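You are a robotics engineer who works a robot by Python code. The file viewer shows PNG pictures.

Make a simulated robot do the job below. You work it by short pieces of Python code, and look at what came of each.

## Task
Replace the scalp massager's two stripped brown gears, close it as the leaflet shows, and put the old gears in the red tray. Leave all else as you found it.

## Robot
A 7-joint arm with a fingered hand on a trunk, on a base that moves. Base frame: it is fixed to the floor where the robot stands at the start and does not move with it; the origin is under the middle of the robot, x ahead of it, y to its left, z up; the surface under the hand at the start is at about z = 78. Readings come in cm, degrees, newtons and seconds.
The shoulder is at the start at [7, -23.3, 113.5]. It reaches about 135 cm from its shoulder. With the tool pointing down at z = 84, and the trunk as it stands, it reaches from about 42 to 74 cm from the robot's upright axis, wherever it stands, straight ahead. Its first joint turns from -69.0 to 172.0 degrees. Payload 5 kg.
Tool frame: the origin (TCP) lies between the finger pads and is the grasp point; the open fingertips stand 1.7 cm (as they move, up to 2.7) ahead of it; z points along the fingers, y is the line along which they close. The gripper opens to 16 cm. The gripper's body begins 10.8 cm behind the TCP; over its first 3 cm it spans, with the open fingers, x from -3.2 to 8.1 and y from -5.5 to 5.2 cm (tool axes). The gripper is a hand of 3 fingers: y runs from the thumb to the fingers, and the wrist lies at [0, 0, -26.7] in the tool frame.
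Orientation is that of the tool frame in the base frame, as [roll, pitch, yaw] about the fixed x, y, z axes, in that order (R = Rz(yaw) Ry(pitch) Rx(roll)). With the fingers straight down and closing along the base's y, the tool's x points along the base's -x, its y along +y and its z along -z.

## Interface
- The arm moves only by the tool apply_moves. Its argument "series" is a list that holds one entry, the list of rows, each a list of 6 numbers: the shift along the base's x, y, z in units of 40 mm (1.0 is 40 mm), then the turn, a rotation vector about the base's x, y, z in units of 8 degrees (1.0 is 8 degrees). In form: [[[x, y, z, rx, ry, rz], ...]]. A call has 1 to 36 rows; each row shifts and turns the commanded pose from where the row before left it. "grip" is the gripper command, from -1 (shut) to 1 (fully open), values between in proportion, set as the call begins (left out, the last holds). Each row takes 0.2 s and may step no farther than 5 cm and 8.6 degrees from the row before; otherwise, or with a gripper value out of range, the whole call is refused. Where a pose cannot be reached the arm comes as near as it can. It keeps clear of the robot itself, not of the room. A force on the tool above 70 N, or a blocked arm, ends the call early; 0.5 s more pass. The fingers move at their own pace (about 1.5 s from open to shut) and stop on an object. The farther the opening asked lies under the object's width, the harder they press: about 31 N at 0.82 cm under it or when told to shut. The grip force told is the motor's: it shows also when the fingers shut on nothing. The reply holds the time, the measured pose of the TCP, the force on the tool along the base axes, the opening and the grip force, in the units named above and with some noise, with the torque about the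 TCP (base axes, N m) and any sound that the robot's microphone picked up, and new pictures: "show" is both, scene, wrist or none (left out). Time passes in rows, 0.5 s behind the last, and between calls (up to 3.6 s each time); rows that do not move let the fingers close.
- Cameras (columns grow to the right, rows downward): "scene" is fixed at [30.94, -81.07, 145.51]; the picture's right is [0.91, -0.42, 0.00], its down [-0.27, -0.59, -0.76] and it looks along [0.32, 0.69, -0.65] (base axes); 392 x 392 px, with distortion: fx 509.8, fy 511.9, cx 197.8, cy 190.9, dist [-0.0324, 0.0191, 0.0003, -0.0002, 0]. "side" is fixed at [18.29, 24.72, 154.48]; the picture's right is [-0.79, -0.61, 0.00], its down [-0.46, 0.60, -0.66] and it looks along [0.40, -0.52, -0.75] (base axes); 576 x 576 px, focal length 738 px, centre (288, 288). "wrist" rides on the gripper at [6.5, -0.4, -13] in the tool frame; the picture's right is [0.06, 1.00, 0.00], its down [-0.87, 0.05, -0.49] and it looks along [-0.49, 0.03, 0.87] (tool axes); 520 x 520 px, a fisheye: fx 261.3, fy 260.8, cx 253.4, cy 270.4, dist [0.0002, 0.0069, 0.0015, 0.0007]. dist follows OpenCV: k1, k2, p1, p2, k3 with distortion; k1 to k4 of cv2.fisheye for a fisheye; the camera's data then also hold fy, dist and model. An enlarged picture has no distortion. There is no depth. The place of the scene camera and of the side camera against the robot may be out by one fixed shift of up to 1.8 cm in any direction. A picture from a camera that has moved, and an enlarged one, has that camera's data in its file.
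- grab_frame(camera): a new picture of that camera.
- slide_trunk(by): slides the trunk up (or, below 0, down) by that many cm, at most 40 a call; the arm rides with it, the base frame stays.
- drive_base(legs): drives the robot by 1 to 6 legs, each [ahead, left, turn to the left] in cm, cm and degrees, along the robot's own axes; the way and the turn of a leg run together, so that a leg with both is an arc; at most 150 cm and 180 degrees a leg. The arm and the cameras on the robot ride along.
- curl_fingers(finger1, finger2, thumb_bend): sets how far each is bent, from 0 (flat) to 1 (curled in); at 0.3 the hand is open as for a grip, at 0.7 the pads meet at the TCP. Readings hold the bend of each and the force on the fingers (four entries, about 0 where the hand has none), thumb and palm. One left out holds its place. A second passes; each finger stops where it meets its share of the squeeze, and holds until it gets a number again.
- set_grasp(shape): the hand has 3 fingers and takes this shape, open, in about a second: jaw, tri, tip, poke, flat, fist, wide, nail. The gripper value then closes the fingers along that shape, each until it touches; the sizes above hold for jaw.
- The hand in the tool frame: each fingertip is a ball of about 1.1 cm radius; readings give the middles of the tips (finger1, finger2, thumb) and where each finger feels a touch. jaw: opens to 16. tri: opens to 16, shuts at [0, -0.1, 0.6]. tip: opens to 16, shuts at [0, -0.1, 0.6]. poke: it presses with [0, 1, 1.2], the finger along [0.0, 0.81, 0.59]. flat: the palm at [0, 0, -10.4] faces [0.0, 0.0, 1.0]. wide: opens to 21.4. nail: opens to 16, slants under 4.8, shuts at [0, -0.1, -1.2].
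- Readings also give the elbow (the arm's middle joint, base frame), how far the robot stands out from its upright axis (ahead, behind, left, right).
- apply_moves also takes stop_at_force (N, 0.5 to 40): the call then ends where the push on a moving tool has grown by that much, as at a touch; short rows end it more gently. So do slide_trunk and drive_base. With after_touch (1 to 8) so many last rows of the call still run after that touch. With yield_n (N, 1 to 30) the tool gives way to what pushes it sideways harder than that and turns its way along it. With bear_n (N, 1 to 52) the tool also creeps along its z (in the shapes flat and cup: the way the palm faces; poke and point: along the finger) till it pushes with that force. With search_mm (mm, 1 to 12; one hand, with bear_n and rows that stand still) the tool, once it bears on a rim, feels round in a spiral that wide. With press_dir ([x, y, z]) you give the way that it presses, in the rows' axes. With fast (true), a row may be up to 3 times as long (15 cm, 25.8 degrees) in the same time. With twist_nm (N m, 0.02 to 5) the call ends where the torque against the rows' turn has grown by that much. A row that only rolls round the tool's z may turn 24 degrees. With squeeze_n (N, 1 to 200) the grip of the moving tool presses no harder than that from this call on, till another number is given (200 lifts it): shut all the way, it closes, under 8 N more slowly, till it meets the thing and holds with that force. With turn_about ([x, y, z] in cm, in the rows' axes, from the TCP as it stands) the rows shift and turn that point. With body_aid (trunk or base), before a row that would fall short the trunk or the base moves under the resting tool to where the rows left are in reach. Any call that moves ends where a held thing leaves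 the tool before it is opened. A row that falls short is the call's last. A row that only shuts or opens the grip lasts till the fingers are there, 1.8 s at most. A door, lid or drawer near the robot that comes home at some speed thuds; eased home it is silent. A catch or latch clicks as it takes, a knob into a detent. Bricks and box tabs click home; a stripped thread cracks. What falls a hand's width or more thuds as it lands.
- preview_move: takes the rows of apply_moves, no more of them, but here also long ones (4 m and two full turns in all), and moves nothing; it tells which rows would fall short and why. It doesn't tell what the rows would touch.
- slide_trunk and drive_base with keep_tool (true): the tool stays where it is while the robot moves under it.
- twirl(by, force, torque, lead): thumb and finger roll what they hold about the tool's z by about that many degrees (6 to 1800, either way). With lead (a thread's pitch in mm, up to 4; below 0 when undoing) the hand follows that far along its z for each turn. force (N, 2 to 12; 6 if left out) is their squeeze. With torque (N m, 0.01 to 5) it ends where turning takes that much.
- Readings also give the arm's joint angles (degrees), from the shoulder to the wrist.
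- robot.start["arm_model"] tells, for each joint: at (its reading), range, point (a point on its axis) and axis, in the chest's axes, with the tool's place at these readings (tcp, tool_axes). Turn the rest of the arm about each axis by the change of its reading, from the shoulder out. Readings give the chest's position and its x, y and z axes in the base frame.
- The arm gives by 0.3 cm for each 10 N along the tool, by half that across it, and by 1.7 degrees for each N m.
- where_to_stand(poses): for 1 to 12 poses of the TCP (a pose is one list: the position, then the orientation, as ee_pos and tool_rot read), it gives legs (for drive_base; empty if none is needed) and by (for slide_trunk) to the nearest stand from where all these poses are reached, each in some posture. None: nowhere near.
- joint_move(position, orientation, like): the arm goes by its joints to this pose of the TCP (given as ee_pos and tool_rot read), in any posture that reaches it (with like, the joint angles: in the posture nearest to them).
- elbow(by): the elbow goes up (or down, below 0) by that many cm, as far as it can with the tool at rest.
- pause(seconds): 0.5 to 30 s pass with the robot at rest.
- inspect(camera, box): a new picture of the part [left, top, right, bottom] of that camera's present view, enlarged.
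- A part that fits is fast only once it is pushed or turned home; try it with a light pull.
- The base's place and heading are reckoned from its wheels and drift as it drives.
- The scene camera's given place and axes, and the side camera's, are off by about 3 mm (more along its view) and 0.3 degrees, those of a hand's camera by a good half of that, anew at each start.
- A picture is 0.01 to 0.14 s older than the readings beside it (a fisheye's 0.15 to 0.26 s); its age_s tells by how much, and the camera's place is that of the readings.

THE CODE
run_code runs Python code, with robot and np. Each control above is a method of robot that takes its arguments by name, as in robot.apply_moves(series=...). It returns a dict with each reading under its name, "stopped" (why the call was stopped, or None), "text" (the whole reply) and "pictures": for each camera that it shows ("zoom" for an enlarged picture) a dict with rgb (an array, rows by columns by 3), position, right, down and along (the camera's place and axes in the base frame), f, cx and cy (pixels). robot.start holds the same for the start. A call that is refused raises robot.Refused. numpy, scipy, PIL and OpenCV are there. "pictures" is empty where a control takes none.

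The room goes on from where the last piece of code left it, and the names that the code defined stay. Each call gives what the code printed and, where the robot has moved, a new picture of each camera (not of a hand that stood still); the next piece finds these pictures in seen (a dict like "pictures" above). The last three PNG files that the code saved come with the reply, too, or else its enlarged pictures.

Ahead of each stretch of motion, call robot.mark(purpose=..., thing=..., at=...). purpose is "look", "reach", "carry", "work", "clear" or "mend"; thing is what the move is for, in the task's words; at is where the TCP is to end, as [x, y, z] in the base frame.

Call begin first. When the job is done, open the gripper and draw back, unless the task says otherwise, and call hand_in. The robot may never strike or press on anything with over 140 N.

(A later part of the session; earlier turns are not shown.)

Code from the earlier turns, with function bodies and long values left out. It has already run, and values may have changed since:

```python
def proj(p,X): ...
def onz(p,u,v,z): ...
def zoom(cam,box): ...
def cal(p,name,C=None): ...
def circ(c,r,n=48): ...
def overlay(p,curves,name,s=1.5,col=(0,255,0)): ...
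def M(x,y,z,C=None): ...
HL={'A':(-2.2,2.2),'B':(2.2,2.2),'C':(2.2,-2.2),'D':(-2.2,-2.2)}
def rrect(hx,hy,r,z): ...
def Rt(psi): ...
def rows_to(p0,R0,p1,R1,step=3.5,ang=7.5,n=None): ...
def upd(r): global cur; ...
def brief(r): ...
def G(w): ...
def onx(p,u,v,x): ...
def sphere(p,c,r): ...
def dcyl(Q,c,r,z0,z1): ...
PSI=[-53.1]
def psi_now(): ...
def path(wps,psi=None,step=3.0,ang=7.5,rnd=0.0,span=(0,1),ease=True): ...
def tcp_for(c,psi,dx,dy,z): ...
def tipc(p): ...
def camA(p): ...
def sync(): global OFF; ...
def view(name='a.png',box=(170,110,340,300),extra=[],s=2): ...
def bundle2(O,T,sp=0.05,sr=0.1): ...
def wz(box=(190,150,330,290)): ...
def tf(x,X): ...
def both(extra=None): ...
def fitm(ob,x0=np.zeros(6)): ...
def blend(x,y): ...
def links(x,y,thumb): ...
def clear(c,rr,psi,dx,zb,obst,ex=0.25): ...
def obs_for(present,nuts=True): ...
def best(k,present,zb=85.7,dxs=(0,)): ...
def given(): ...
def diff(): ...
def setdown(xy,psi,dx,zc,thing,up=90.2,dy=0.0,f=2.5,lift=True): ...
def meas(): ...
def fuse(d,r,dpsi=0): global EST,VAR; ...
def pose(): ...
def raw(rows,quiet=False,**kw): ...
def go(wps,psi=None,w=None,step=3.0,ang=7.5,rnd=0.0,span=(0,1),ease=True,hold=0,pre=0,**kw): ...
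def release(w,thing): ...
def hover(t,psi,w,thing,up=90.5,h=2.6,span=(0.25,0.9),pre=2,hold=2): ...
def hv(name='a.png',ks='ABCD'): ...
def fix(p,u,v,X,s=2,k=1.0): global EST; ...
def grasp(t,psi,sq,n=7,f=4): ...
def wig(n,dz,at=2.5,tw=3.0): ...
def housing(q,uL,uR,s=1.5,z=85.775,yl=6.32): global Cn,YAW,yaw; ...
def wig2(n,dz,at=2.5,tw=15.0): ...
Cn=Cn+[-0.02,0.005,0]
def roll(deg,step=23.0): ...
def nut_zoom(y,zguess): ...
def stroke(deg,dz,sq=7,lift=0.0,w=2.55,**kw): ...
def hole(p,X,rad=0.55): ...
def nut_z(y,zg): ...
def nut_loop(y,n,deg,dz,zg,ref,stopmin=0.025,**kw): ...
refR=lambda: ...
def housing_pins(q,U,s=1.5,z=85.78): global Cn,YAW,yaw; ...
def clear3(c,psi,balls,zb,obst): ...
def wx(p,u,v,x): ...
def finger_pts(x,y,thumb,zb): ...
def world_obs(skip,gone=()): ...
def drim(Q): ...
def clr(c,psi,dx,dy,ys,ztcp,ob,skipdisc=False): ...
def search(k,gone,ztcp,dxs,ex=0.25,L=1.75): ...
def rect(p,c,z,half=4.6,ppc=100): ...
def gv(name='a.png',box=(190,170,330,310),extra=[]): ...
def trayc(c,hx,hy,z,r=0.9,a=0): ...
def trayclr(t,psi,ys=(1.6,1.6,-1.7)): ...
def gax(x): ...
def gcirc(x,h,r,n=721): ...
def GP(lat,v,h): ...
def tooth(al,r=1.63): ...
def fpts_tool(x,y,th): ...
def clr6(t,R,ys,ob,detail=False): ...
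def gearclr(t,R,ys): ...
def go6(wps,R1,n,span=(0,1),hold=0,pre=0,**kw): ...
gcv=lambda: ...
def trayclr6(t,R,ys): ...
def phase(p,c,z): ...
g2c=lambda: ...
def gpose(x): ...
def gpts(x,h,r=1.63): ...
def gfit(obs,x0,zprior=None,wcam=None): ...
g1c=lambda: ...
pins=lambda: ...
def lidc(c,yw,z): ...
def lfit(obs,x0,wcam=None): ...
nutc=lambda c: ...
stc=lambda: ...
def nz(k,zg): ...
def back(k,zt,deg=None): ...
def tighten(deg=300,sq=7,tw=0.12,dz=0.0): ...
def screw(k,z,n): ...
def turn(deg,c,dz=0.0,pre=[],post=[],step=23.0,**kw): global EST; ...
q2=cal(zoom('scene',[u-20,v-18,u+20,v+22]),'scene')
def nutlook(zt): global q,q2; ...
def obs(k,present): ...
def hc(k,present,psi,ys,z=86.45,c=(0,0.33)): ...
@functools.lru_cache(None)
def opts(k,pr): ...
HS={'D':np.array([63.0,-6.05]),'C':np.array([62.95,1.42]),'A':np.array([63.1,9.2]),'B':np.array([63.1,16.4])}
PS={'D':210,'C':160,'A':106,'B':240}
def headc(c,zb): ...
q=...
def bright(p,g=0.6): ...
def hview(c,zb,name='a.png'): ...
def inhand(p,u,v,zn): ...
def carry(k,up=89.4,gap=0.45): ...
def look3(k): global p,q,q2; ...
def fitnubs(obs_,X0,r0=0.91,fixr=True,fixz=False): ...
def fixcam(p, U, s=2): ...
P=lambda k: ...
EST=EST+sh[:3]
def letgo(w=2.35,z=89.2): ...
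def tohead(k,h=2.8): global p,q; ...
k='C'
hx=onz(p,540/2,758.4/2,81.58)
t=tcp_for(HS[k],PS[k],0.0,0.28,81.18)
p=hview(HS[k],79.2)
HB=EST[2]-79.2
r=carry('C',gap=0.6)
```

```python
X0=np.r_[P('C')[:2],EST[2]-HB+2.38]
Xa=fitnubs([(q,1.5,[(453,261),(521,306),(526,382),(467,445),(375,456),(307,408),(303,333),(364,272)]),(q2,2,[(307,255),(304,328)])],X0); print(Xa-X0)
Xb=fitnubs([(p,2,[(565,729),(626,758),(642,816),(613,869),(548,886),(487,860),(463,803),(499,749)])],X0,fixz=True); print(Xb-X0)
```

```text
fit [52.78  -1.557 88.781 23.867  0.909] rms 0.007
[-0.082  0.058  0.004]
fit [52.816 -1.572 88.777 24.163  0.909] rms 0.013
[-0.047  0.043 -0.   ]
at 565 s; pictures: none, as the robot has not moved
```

```python
d=-(Xa-X0)*0.6
r=raw([[d[0]/4,d[1]/4,-0.15/4,0,0,0]]+[[0,0,-0.2/4,0,0,0]]*4+[[0]*6],stop_at_force=4,grip=-1,squeeze_n=12)
print('bottom',EST[2]-HB)
look3('C')
```

```text
t 566.0 pos [53.04, -1.29, 87.6] rot [-179.9, 0.0, -19.8] F [-1.8, -0.8, 1.0] T [-0.01, 0.04, -0.03] w 1.78 ff 12.3 stop None
   tips [[1.53, 2.05, 0.59], [-1.57, 1.88, 0.49], [-0.02, -1.92, 0.39]] ffs [6.5, 5.7, 0.0, 0.0, 10.1, 0.0] J [122.9, 20.9, -113.5, 131.2, -62.1, 16.0, -52.3]
   >> touch: [[1.12, 1.41, 0.6], [-0.95, 1.3, 0.55], [0.05, -1.0, 0.45]]
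   >> joints allow a turn about the tool's z of: [220.0, -120.0]
   pred [52.926 -1.266 87.402] read-pred [ 0.114 -0.024  0.198] cam-pred [ 0.129 -0.041  0.047] EST [52.972 -1.278 87.449]
bottom 85.49352876577278
nub centre expected [[556.278 814.27 ]] [[425.438 343.012]] [[389.047 286.927]]
at 566 s; pictures: scene, wrist, side, a.png, b.png, c.png
```

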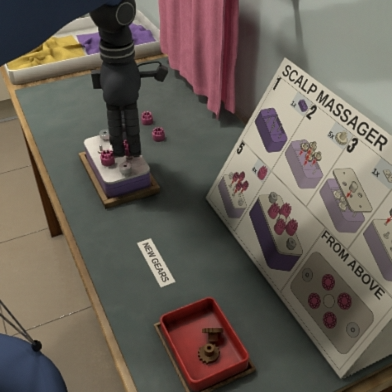

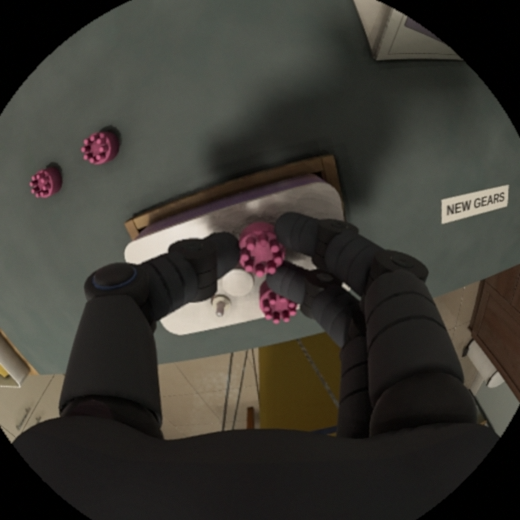

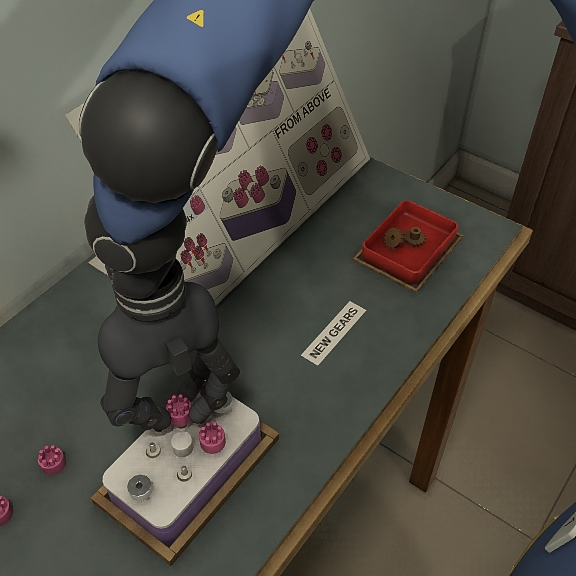

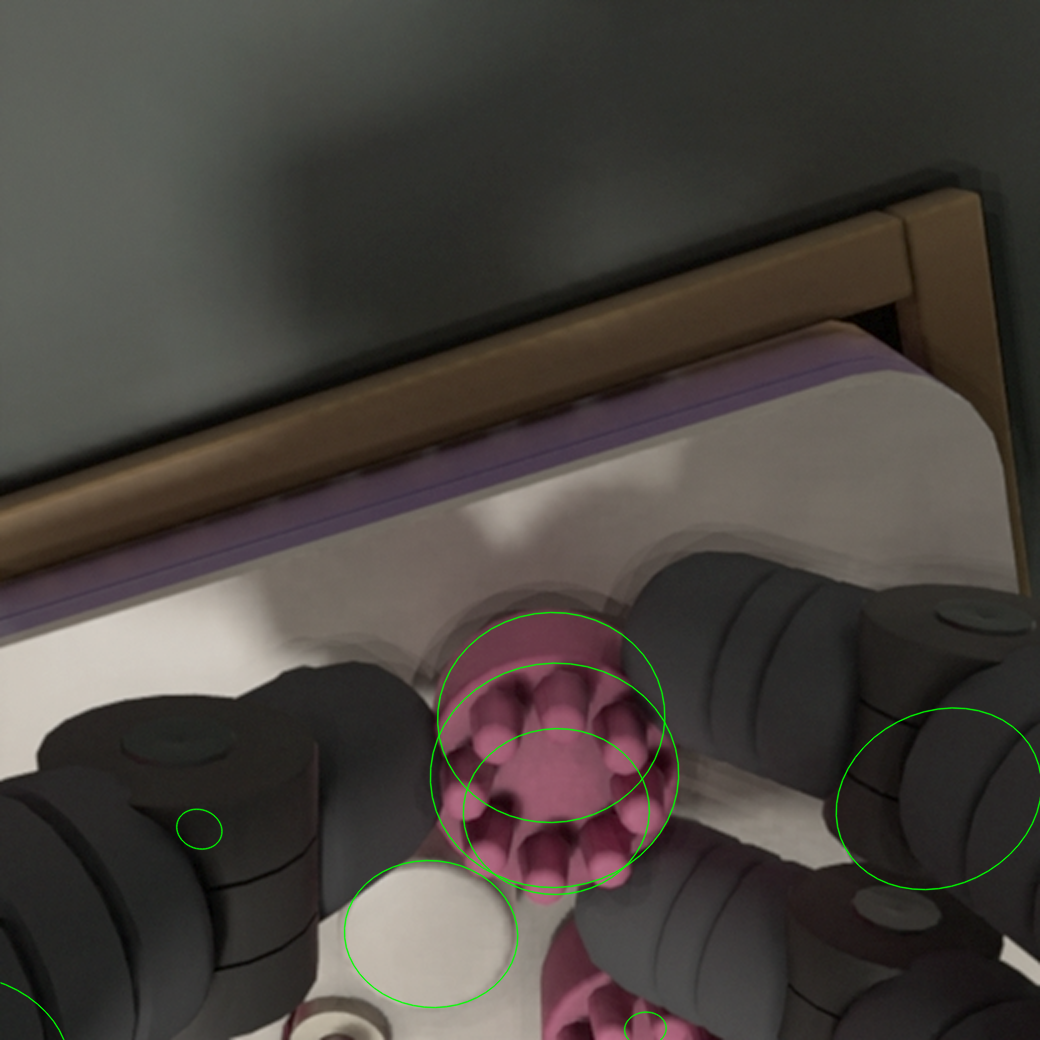

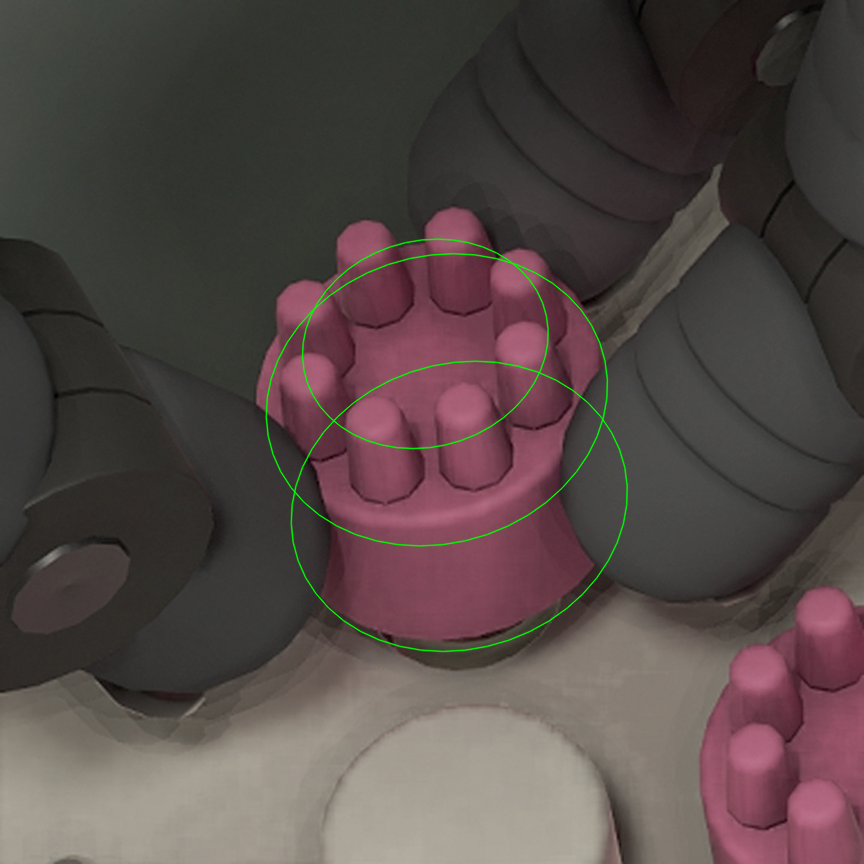

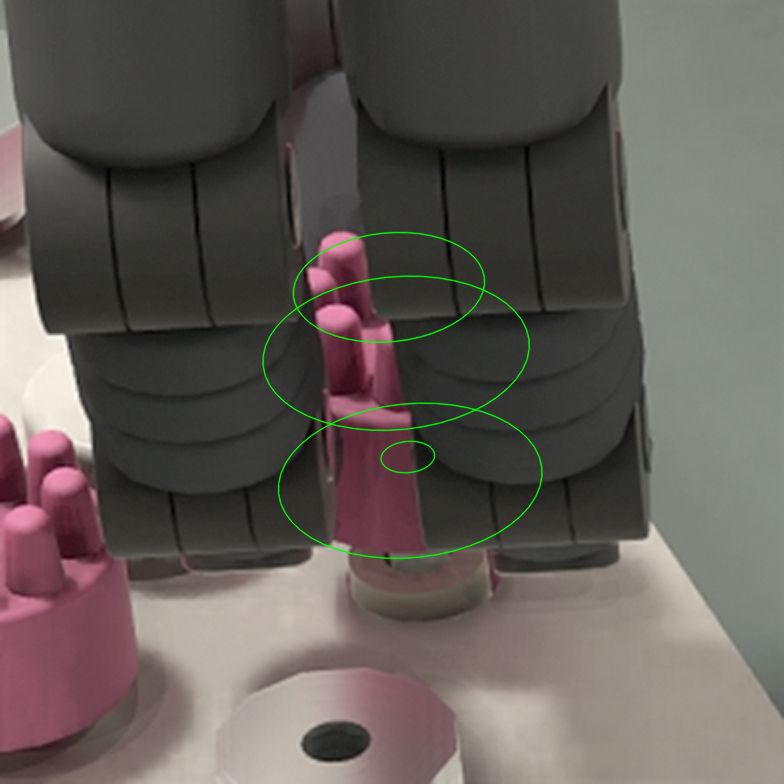

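```python
robot.mark(purpose='work',thing='massage head',at=[float(EST[0]),float(EST[1]),86.45])
heard=lambda r:[l for l in r['text'].split('\n') if 'heard' in l]
r=raw([[-0.07/4,0,0,0,0,0]]+[[0]*6]*8,bear_n=13,grip=-1,squeeze_n=15)
print(heard(r),'bottom',EST[2]-HB)
look3('C')
```

```text
t 568.2 pos [52.96, -1.07, 86.44] rot [-179.9, 0.0, -19.8] F [-1.0, -1.6, 7.3] T [-0.09, -0.05, -0.01] w 1.78 ff 15.3 stop None
   tips [[1.53, 2.05, 0.59], [-1.57, 1.88, 0.49], [-0.04, -1.89, 0.42]] ffs [9.8, 7.5, 0.1, 0.0, 13.0, 0.0] J [121.9, 20.6, -113.9, 131.2, -62.1, 14.8, -52.2]
   >> mean force: [-1.0, -1.18, 6.38]
   >> touch: [[1.13, 1.41, 0.63], [-0.8, 1.29, 0.58], [0.05, -0.95, 0.4]]
   >> joints allow a turn about the tool's z of: [220.0, -120.0]
   >> heard: snap
   pred [52.902 -1.278 87.449] read-pred [ 0.058  0.208 -1.009] cam-pred [ 0.072  0.041 -1.16 ] EST [52.923 -1.239 86.37 ]
['heard: snap'] bottom 84.41441402505373
nub centre expected [[558.752 809.165]] [[414.053 349.742]] [[398.792 297.583]]
at 568 s; pictures: scene, wrist, side, a.png, b.png, c.png
```

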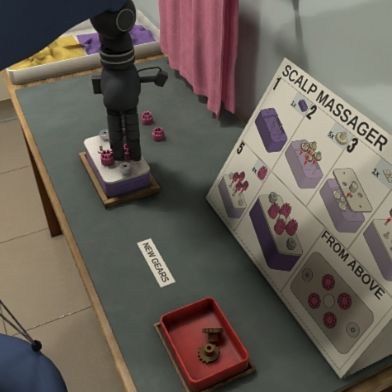

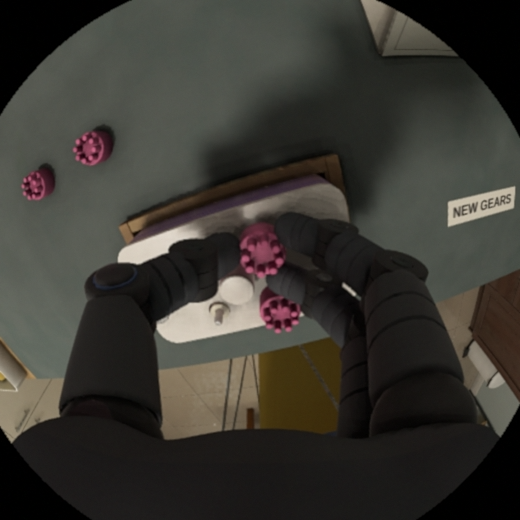

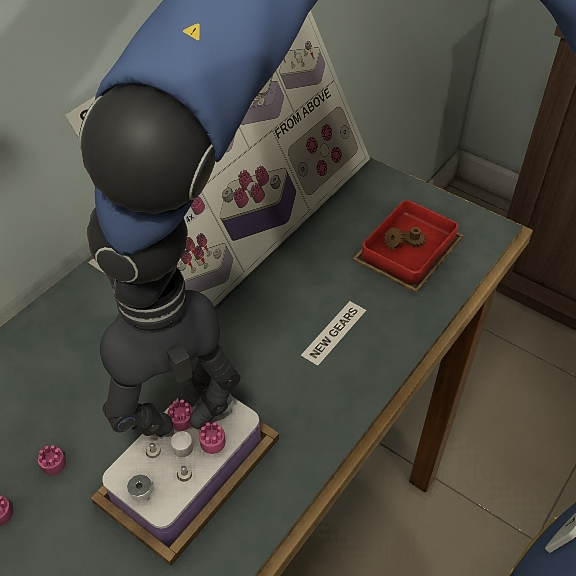

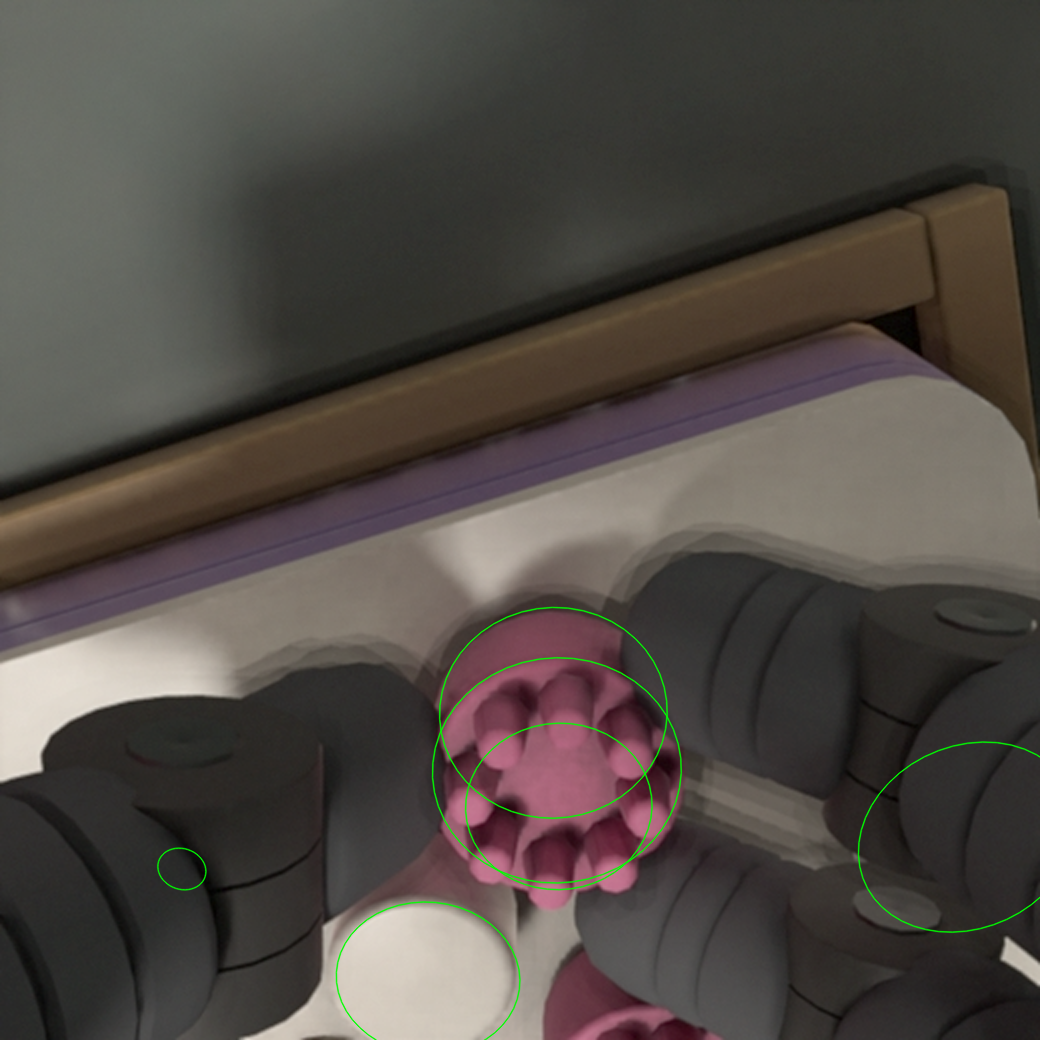

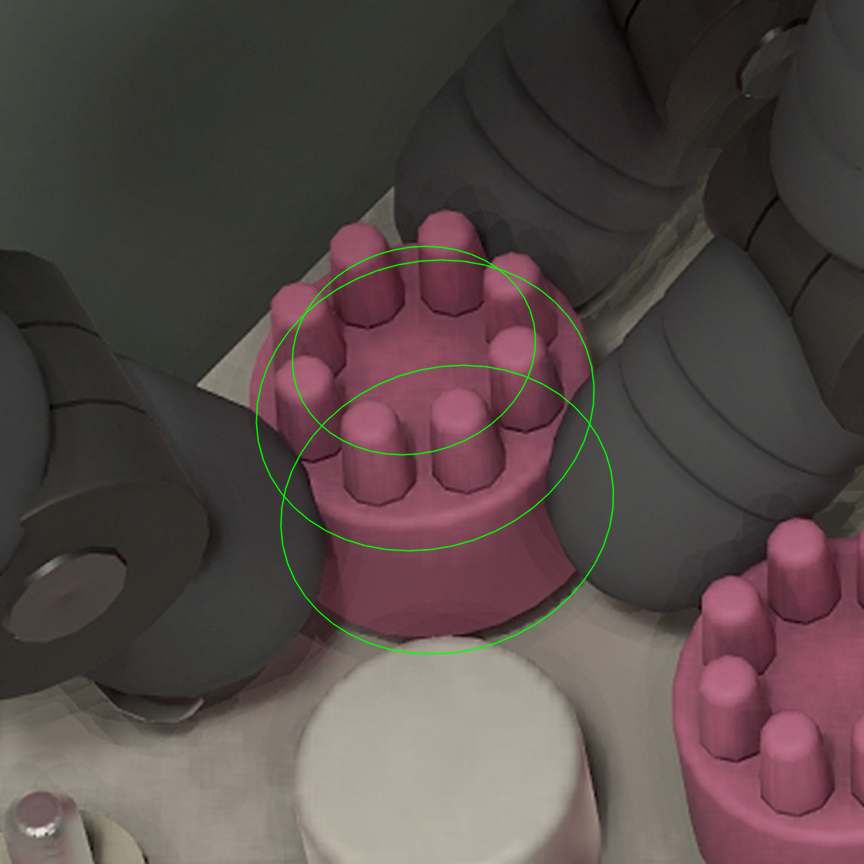

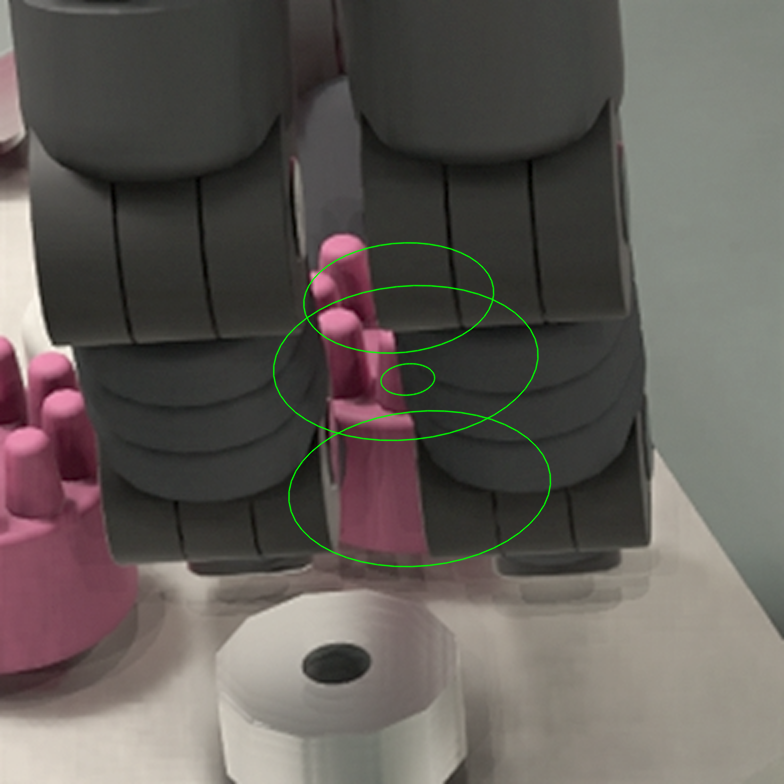

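```python
X0=np.r_[P('C')[:2],86.9]
Xa=fitnubs([(q,1.5,[(446,233),(513,276),(518,351),(459,413),(370,424),(302,379),(297,306),(357,245)]),(q2,2,[(342,248),(341,322)])],X0); print(Xa-X0)
def pull(F0):
    dz=(F0+2.2)/17.7
    r=raw([[0,0,dz/4/4,0,0,0]]*4+[[0]*6]*3); print('pull',r['mean force'],heard(r)); return r
r=pull(7.3)
```

```text
fit [52.939 -1.656 86.987 24.323  0.908] rms 0.008
[ 0.076 -0.041  0.087]
t 569.6 pos [53.1, -1.19, 86.56] rot [-179.8, 0.0, -19.8] F [-1.1, 0.8, -3.6] T [-0.04, 0.0, -0.04] w 1.74 ff 15.2 stop None
   tips [[1.53, 2.05, 0.59], [-1.57, 1.88, 0.49], [-0.04, -1.89, 0.42]] ffs [8.8, 5.9, 0.0, 0.1, 11.9, 0.1] J [122.0, 20.8, -113.7, 131.4, -62.1, 14.9, -52.2]
   >> mean force: [-0.59, 0.55, -4.37]
   >> touch: [[1.1, 1.41, 0.66], [-0.8, 1.24, 0.49], [0.1, -0.89, 0.55]]
   >> joints allow a turn about the tool's z of: [220.0, -120.0]
   pred [52.923 -1.239 86.907] read-pred [ 0.177  0.049 -0.347] cam-pred [-0.011 -0.017 -0.398] EST [52.947 -1.234 86.712]
pull [-0.59, 0.55, -4.37] []
at 570 s; pictures: scene, wrist, side
```

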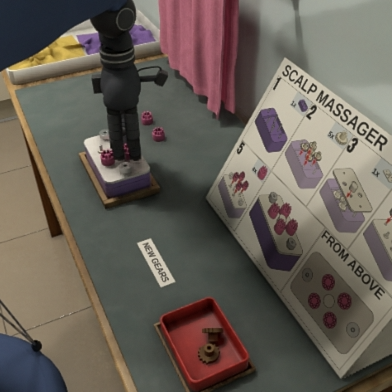

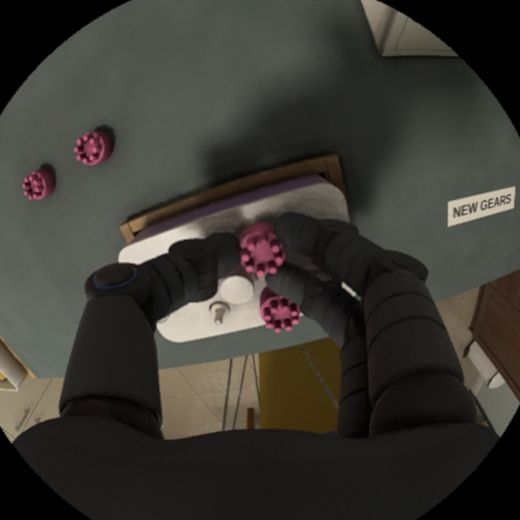

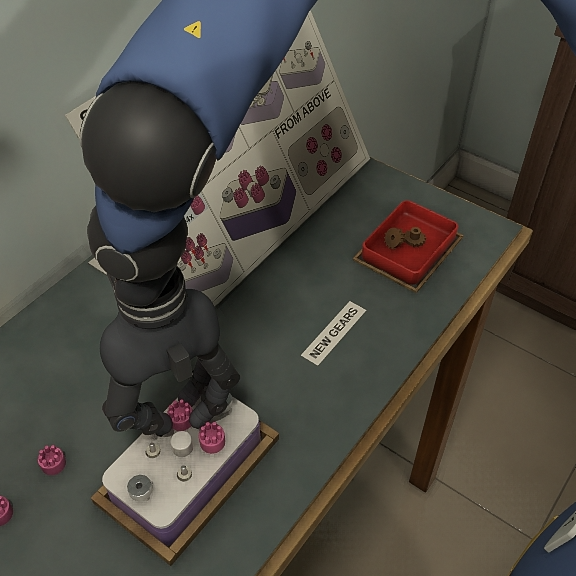

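```python
def letgo(w=2.35,z=89.2,ease=0.0):
    robot.mark(purpose='clear',thing='massage head',at=[float(EST[0]),float(EST[1]),z])
    if ease: raw([[0,0,-ease/4,0,0,0]],quiet=True)
    return go([[EST[0],EST[1],z]],PSI[0],w=w,step=1.2,pre=3,squeeze_n=200)
r=letgo(ease=0.15)
if not r['stopped']: r=tohead('A')
qc=cal(zoom('scene',[88,125,148,185]),'scene'); overlay(qc,sum([headc(P(j),84.58) for j in 'CD'],[]),'c.png',2.4)
```

```text
t 572.1 pos [53.08, -1.28, 89.2] rot [-179.8, -0.1, -20.5] F [0.1, -0.5, -0.8] T [0.04, -0.03, 0.01] w 2.34 ff 0.0 stop None
   tips [[1.47, 2.16, 0.61], [-1.51, 2.17, 0.59], [-0.03, -2.36, 0.55]] ffs [0.0, 0.0, 0.0, 0.1, 0.1, 0.0] J [123.9, 21.6, -112.0, 131.3, -63.0, 17.7, -51.8]
   >> joints allow a turn about the tool's z of: [220.0, -120.0]
   pred [52.955 -1.253 89.2  ] read-pred [ 0.125 -0.027  0.   ] cam-pred [-0.089 -0.044 -0.133] EST [52.96  -1.264 89.177]
t 574.5 pos [63.55, 9.39, 84.13] rot [179.8, 0.1, -73.7] F [-0.8, 0.5, -0.2] T [0.02, -0.01, -0.03] w 2.88 ff 0.2 stop None
   tips [[1.51, 2.49, 0.61], [-1.52, 2.61, 0.62], [-0.05, -2.73, 0.53]] ffs [0.1, 0.0, 0.0, 0.0, 0.0, 0.0] J [114.7, 10.9, -111.7, 111.5, -65.6, 16.6, -6.8]
   >> mean force: [-0.38, 0.34, -0.33]
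   >> joints allow a turn about the tool's z of: [180.0, -170.0]
   pred [63.34   9.269 83.95 ] read-pred [0.21  0.121 0.18 ] cam-pred [-0.043  0.037 -0.027] EST [63.397  9.323 84.002]
[[542.531 750.968]]
{'A': array([422.3, 581.7]), 'B': array([213.1, 427.5]), 'C': array([403.7, 232.5]), 'D': array([611. , 377.6])}
at 575 s; pictures: scene, wrist, side, a.png, b.png, c.png
```

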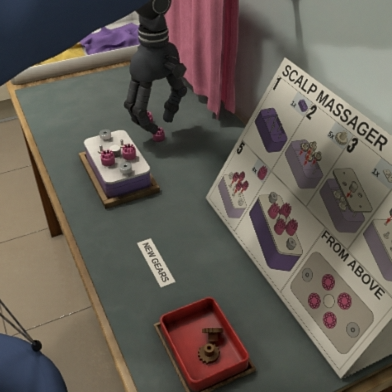

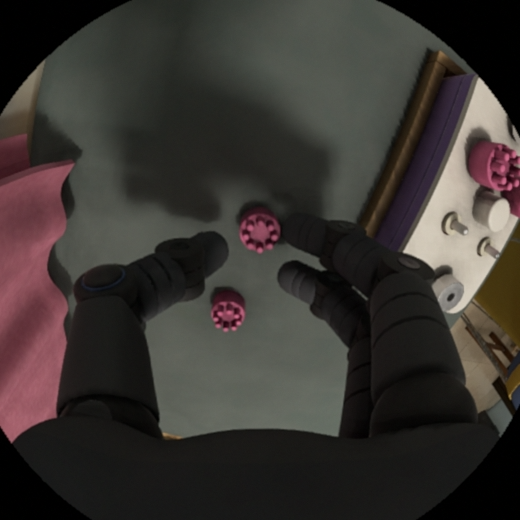

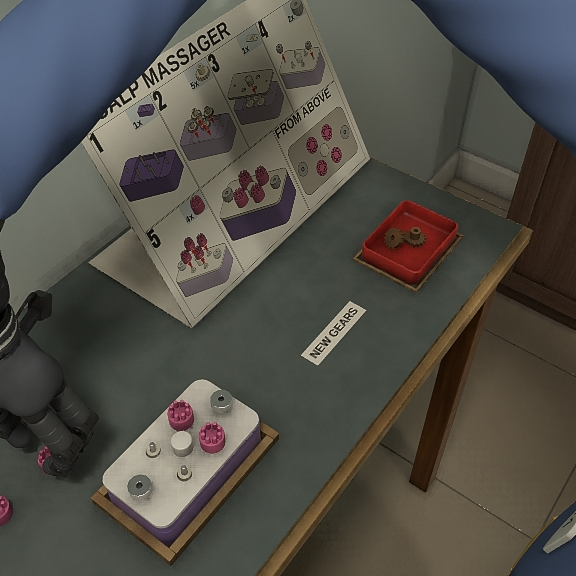

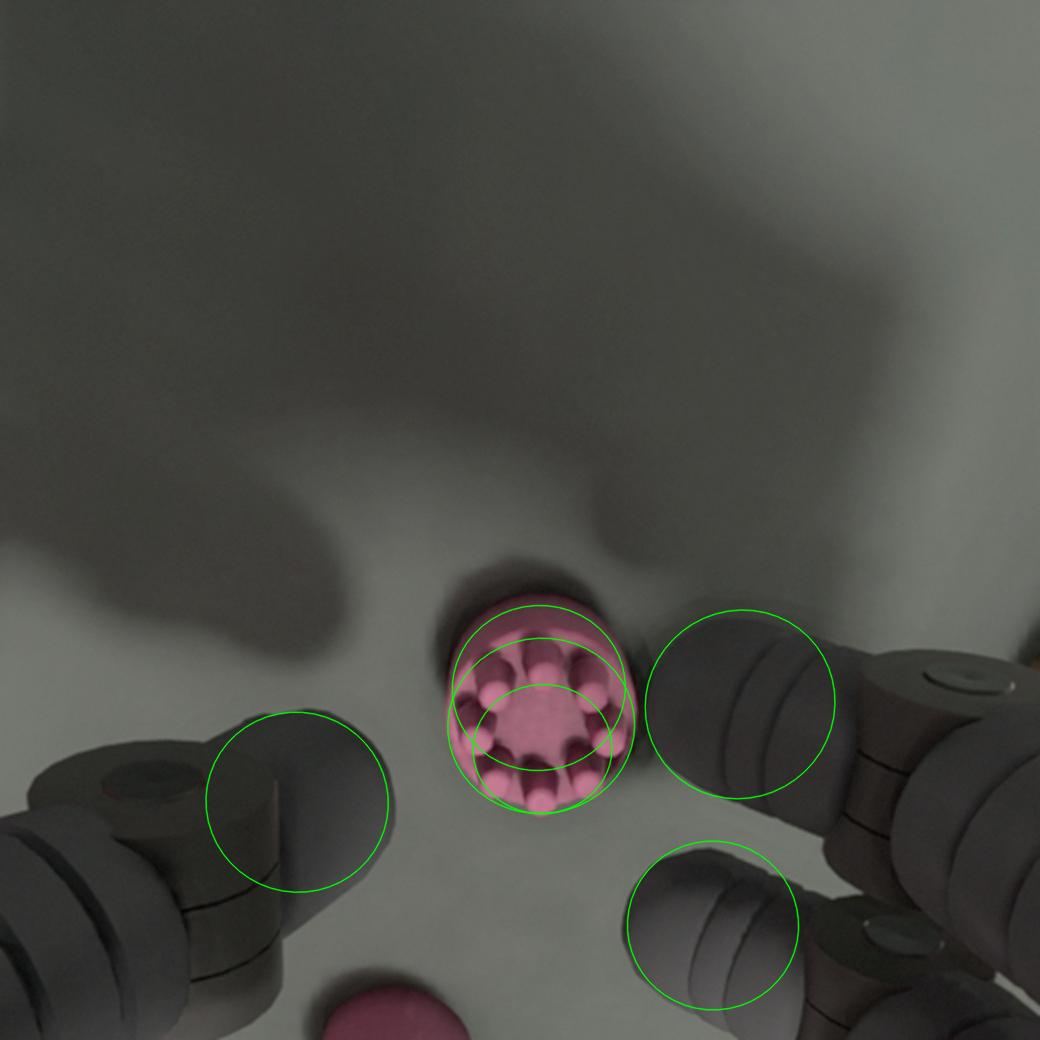

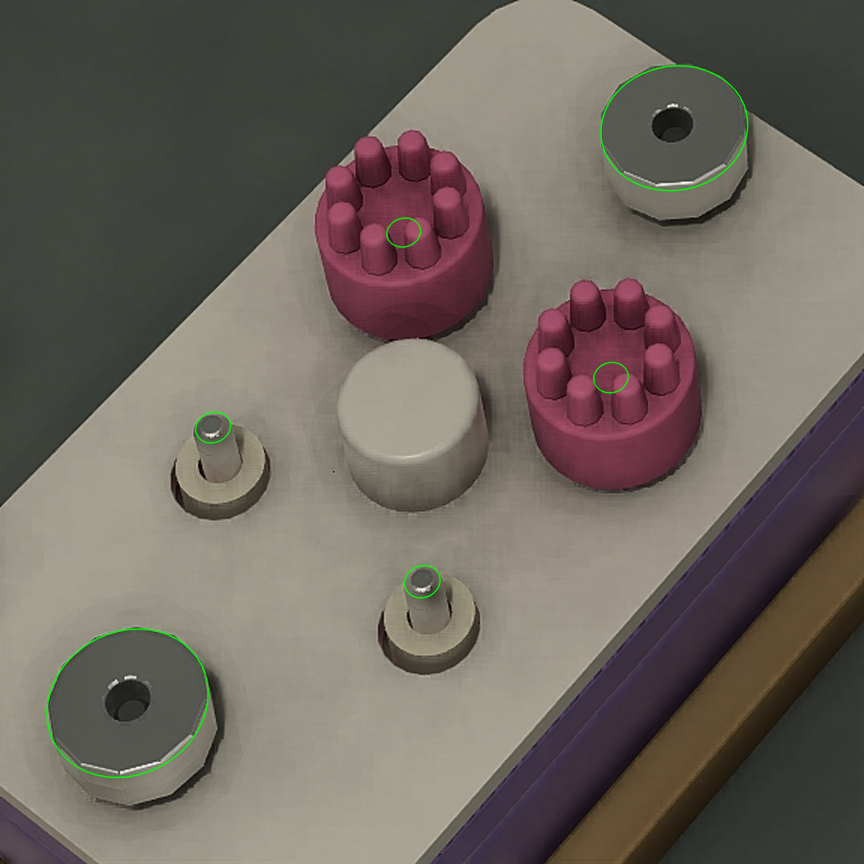

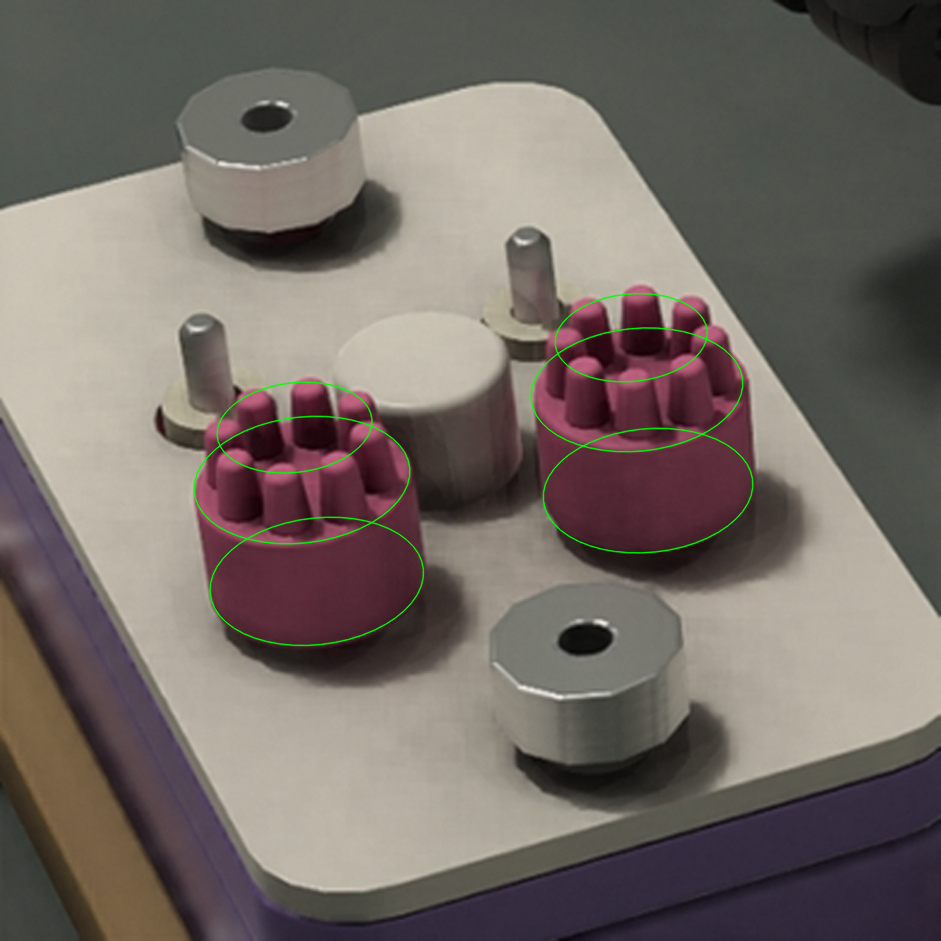

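```python
dA=onz(q,422/1.5,580.5/1.5,85.78)-P('A'); dB=onz(q,211.5/1.5,425.5/1.5,85.78)-P('B'); print(dA,dB)
Cn=Cn+(dA+dB)/2*[1,1,0]
k='A'
hx=onz(p,542.4/2,739.1/2,81.58); print(hx); HS[k]=hx[:2]
t=tcp_for(HS[k],PS[k],0.03,0.28,81.2)
r=grasp(t,PS[k],10,n=7)
p=hview(HS[k],79.2)
```

```text
[ 0.014 -0.012  0.   ] [ 0.041 -0.011  0.   ]
[63.163  9.038 81.58 ]
t 576.0 pos [63.37, 9.25, 81.2] rot [179.7, 0.3, -74.2] F [-0.8, 0.2, -0.4] T [-0.04, -0.02, 0.01] w 2.88 ff 0.0 stop None
   tips [[1.51, 2.49, 0.61], [-1.52, 2.61, 0.62], [-0.05, -2.73, 0.53]] ffs [0.1, 0.0, 0.0, 0.1, 0.0, 0.0] J [112.9, 10.5, -113.3, 111.4, -64.4, 14.3, -6.3]
   >> joints allow a turn about the tool's z of: [180.0, -170.0]
   pred [63.424  9.144 81.2  ] read-pred [-0.054  0.106  0.   ] cam-pred [-0.117  0.13  -0.083] EST [63.385  9.198 81.181]
t 578.2 pos [63.36, 9.24, 81.24] rot [179.8, 0.3, -74.2] F [-0.1, -0.2, 0.3] T [-0.02, 0.02, 0.0] w 1.85 ff 10.3 stop None
   tips [[1.5, 1.88, 0.56], [-1.54, 1.87, 0.55], [0.0, -1.91, 0.42]] ffs [4.2, 3.8, 0.1, 0.0, 8.0, 0.1] J [112.9, 10.5, -113.3, 111.4, -64.4, 14.3, -6.3]
   >> mean force: [0.05, 0.02, 0.06]
   >> touch: [[0.99, 1.24, 0.57], [-0.94, 1.29, 0.62], [-0.02, -1.0, 0.49]]
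   >> joints allow a turn about the tool's z of: [180.0, -170.0]
   pred [63.385  9.198 81.181] read-pred [-0.025  0.042  0.059] cam-pred [-0.066  0.072 -0.025] EST [63.369  9.218 81.187]
nubs at [[456.294 698.115]]
at 578 s; pictures: scene, wrist, side, a.png
```

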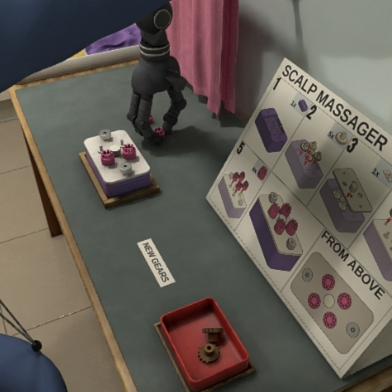

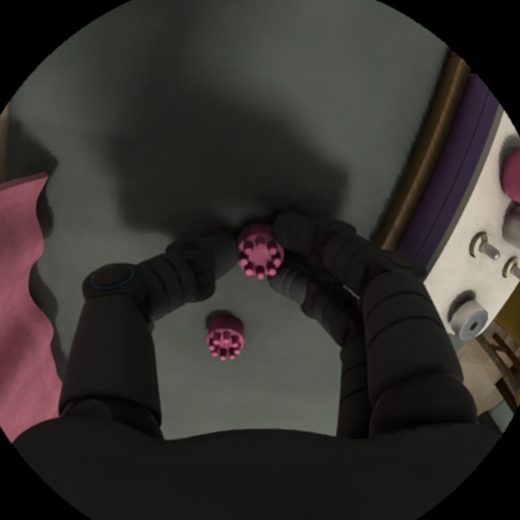

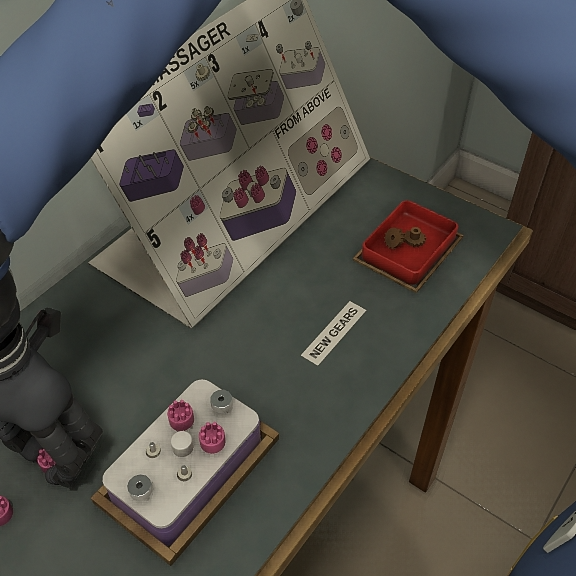

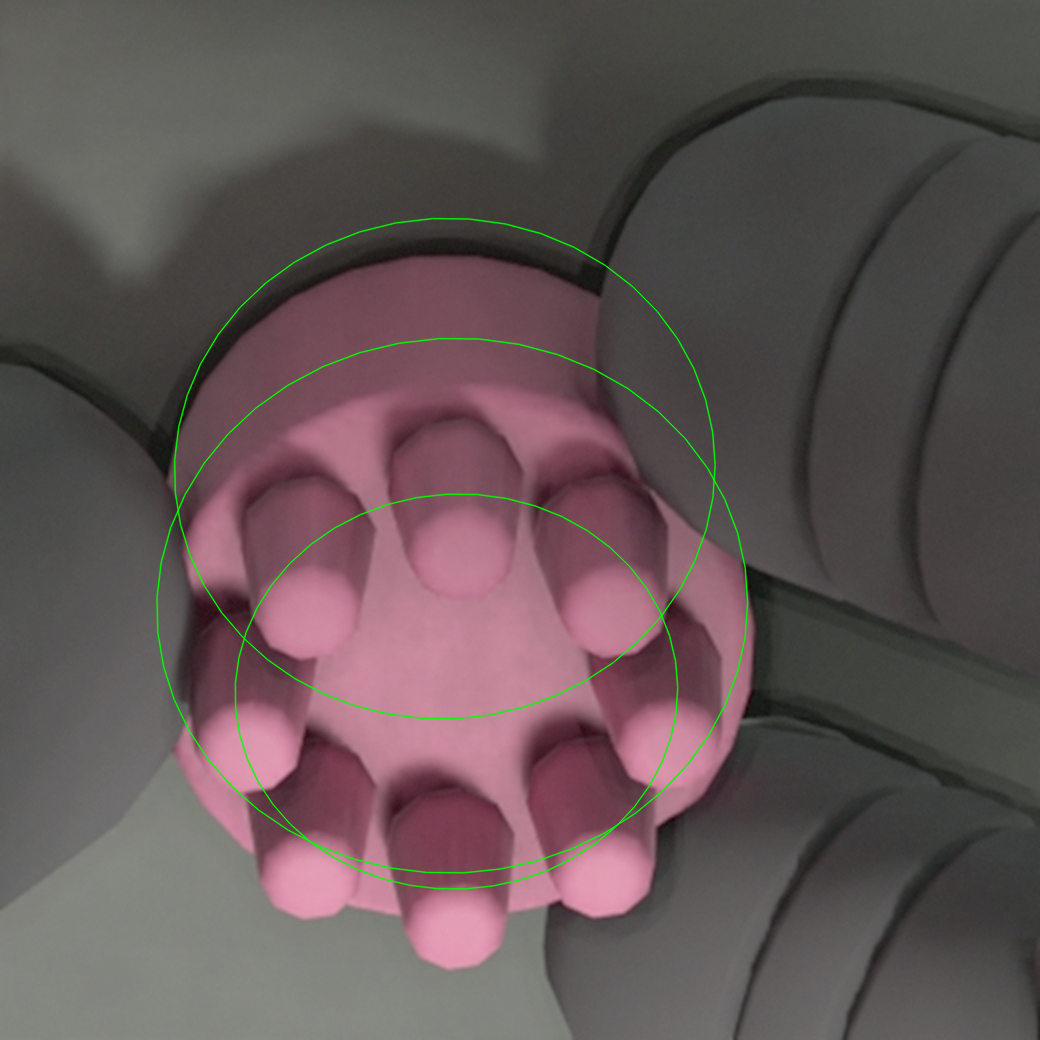

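```python
HC=inhand(p,458.1,741,81.58); HB=EST[2]-79.2
print([(ps,hc('A','CD',ps,(1.88,1.88,-1.92),86.45,HC[:2])[0],hc('A','CD',ps,(2.18,2.18,-2.35),86.45,HC[:2])[0]) for ps in range(100,114,2)])
r=carry('A',gap=0.6); look3('A')
```

```text
in hand [-0.092  0.272 -0.392]
[(100, 0.15, 0.26), (102, 0.23, 0.33), (104, 0.3, 0.36), (106, 0.32, 0.38), (108, 0.26, 0.31), (110, 0.2, 0.23), (112, 0.14, 0.16)]
t 581.1 pos [48.6, 2.71, 88.34] rot [179.9, 0.0, -73.7] F [-0.4, -0.6, -0.4] T [0.0, -0.03, -0.01] w 1.85 ff 10.4 stop None
   tips [[1.5, 1.88, 0.56], [-1.54, 1.87, 0.55], [0.0, -1.91, 0.42]] ffs [4.3, 3.9, 0.1, 0.0, 7.8, 0.0] J [119.8, 17.5, -105.8, 133.7, -66.0, 16.0, 9.4]
   >> mean force: [0.06, -0.07, -0.47]
   >> touch: [[0.98, 1.23, 0.59], [-0.94, 1.34, 0.63], [0.04, -1.05, 0.48]]
   >> joints allow a turn about the tool's z of: [160.0, -180.0]
   pred [48.723  2.706 88.367] read-pred [-0.123  0.004 -0.027] cam-pred [-0.268 -0.045 -0.166] EST [48.608  2.694 88.31 ]
nub centre expected [[536.618 818.963]] [[421.182 353.158]] [[392.106 297.839]]
at 581 s; pictures: scene, wrist, side, a.png, b.png, c.png
```

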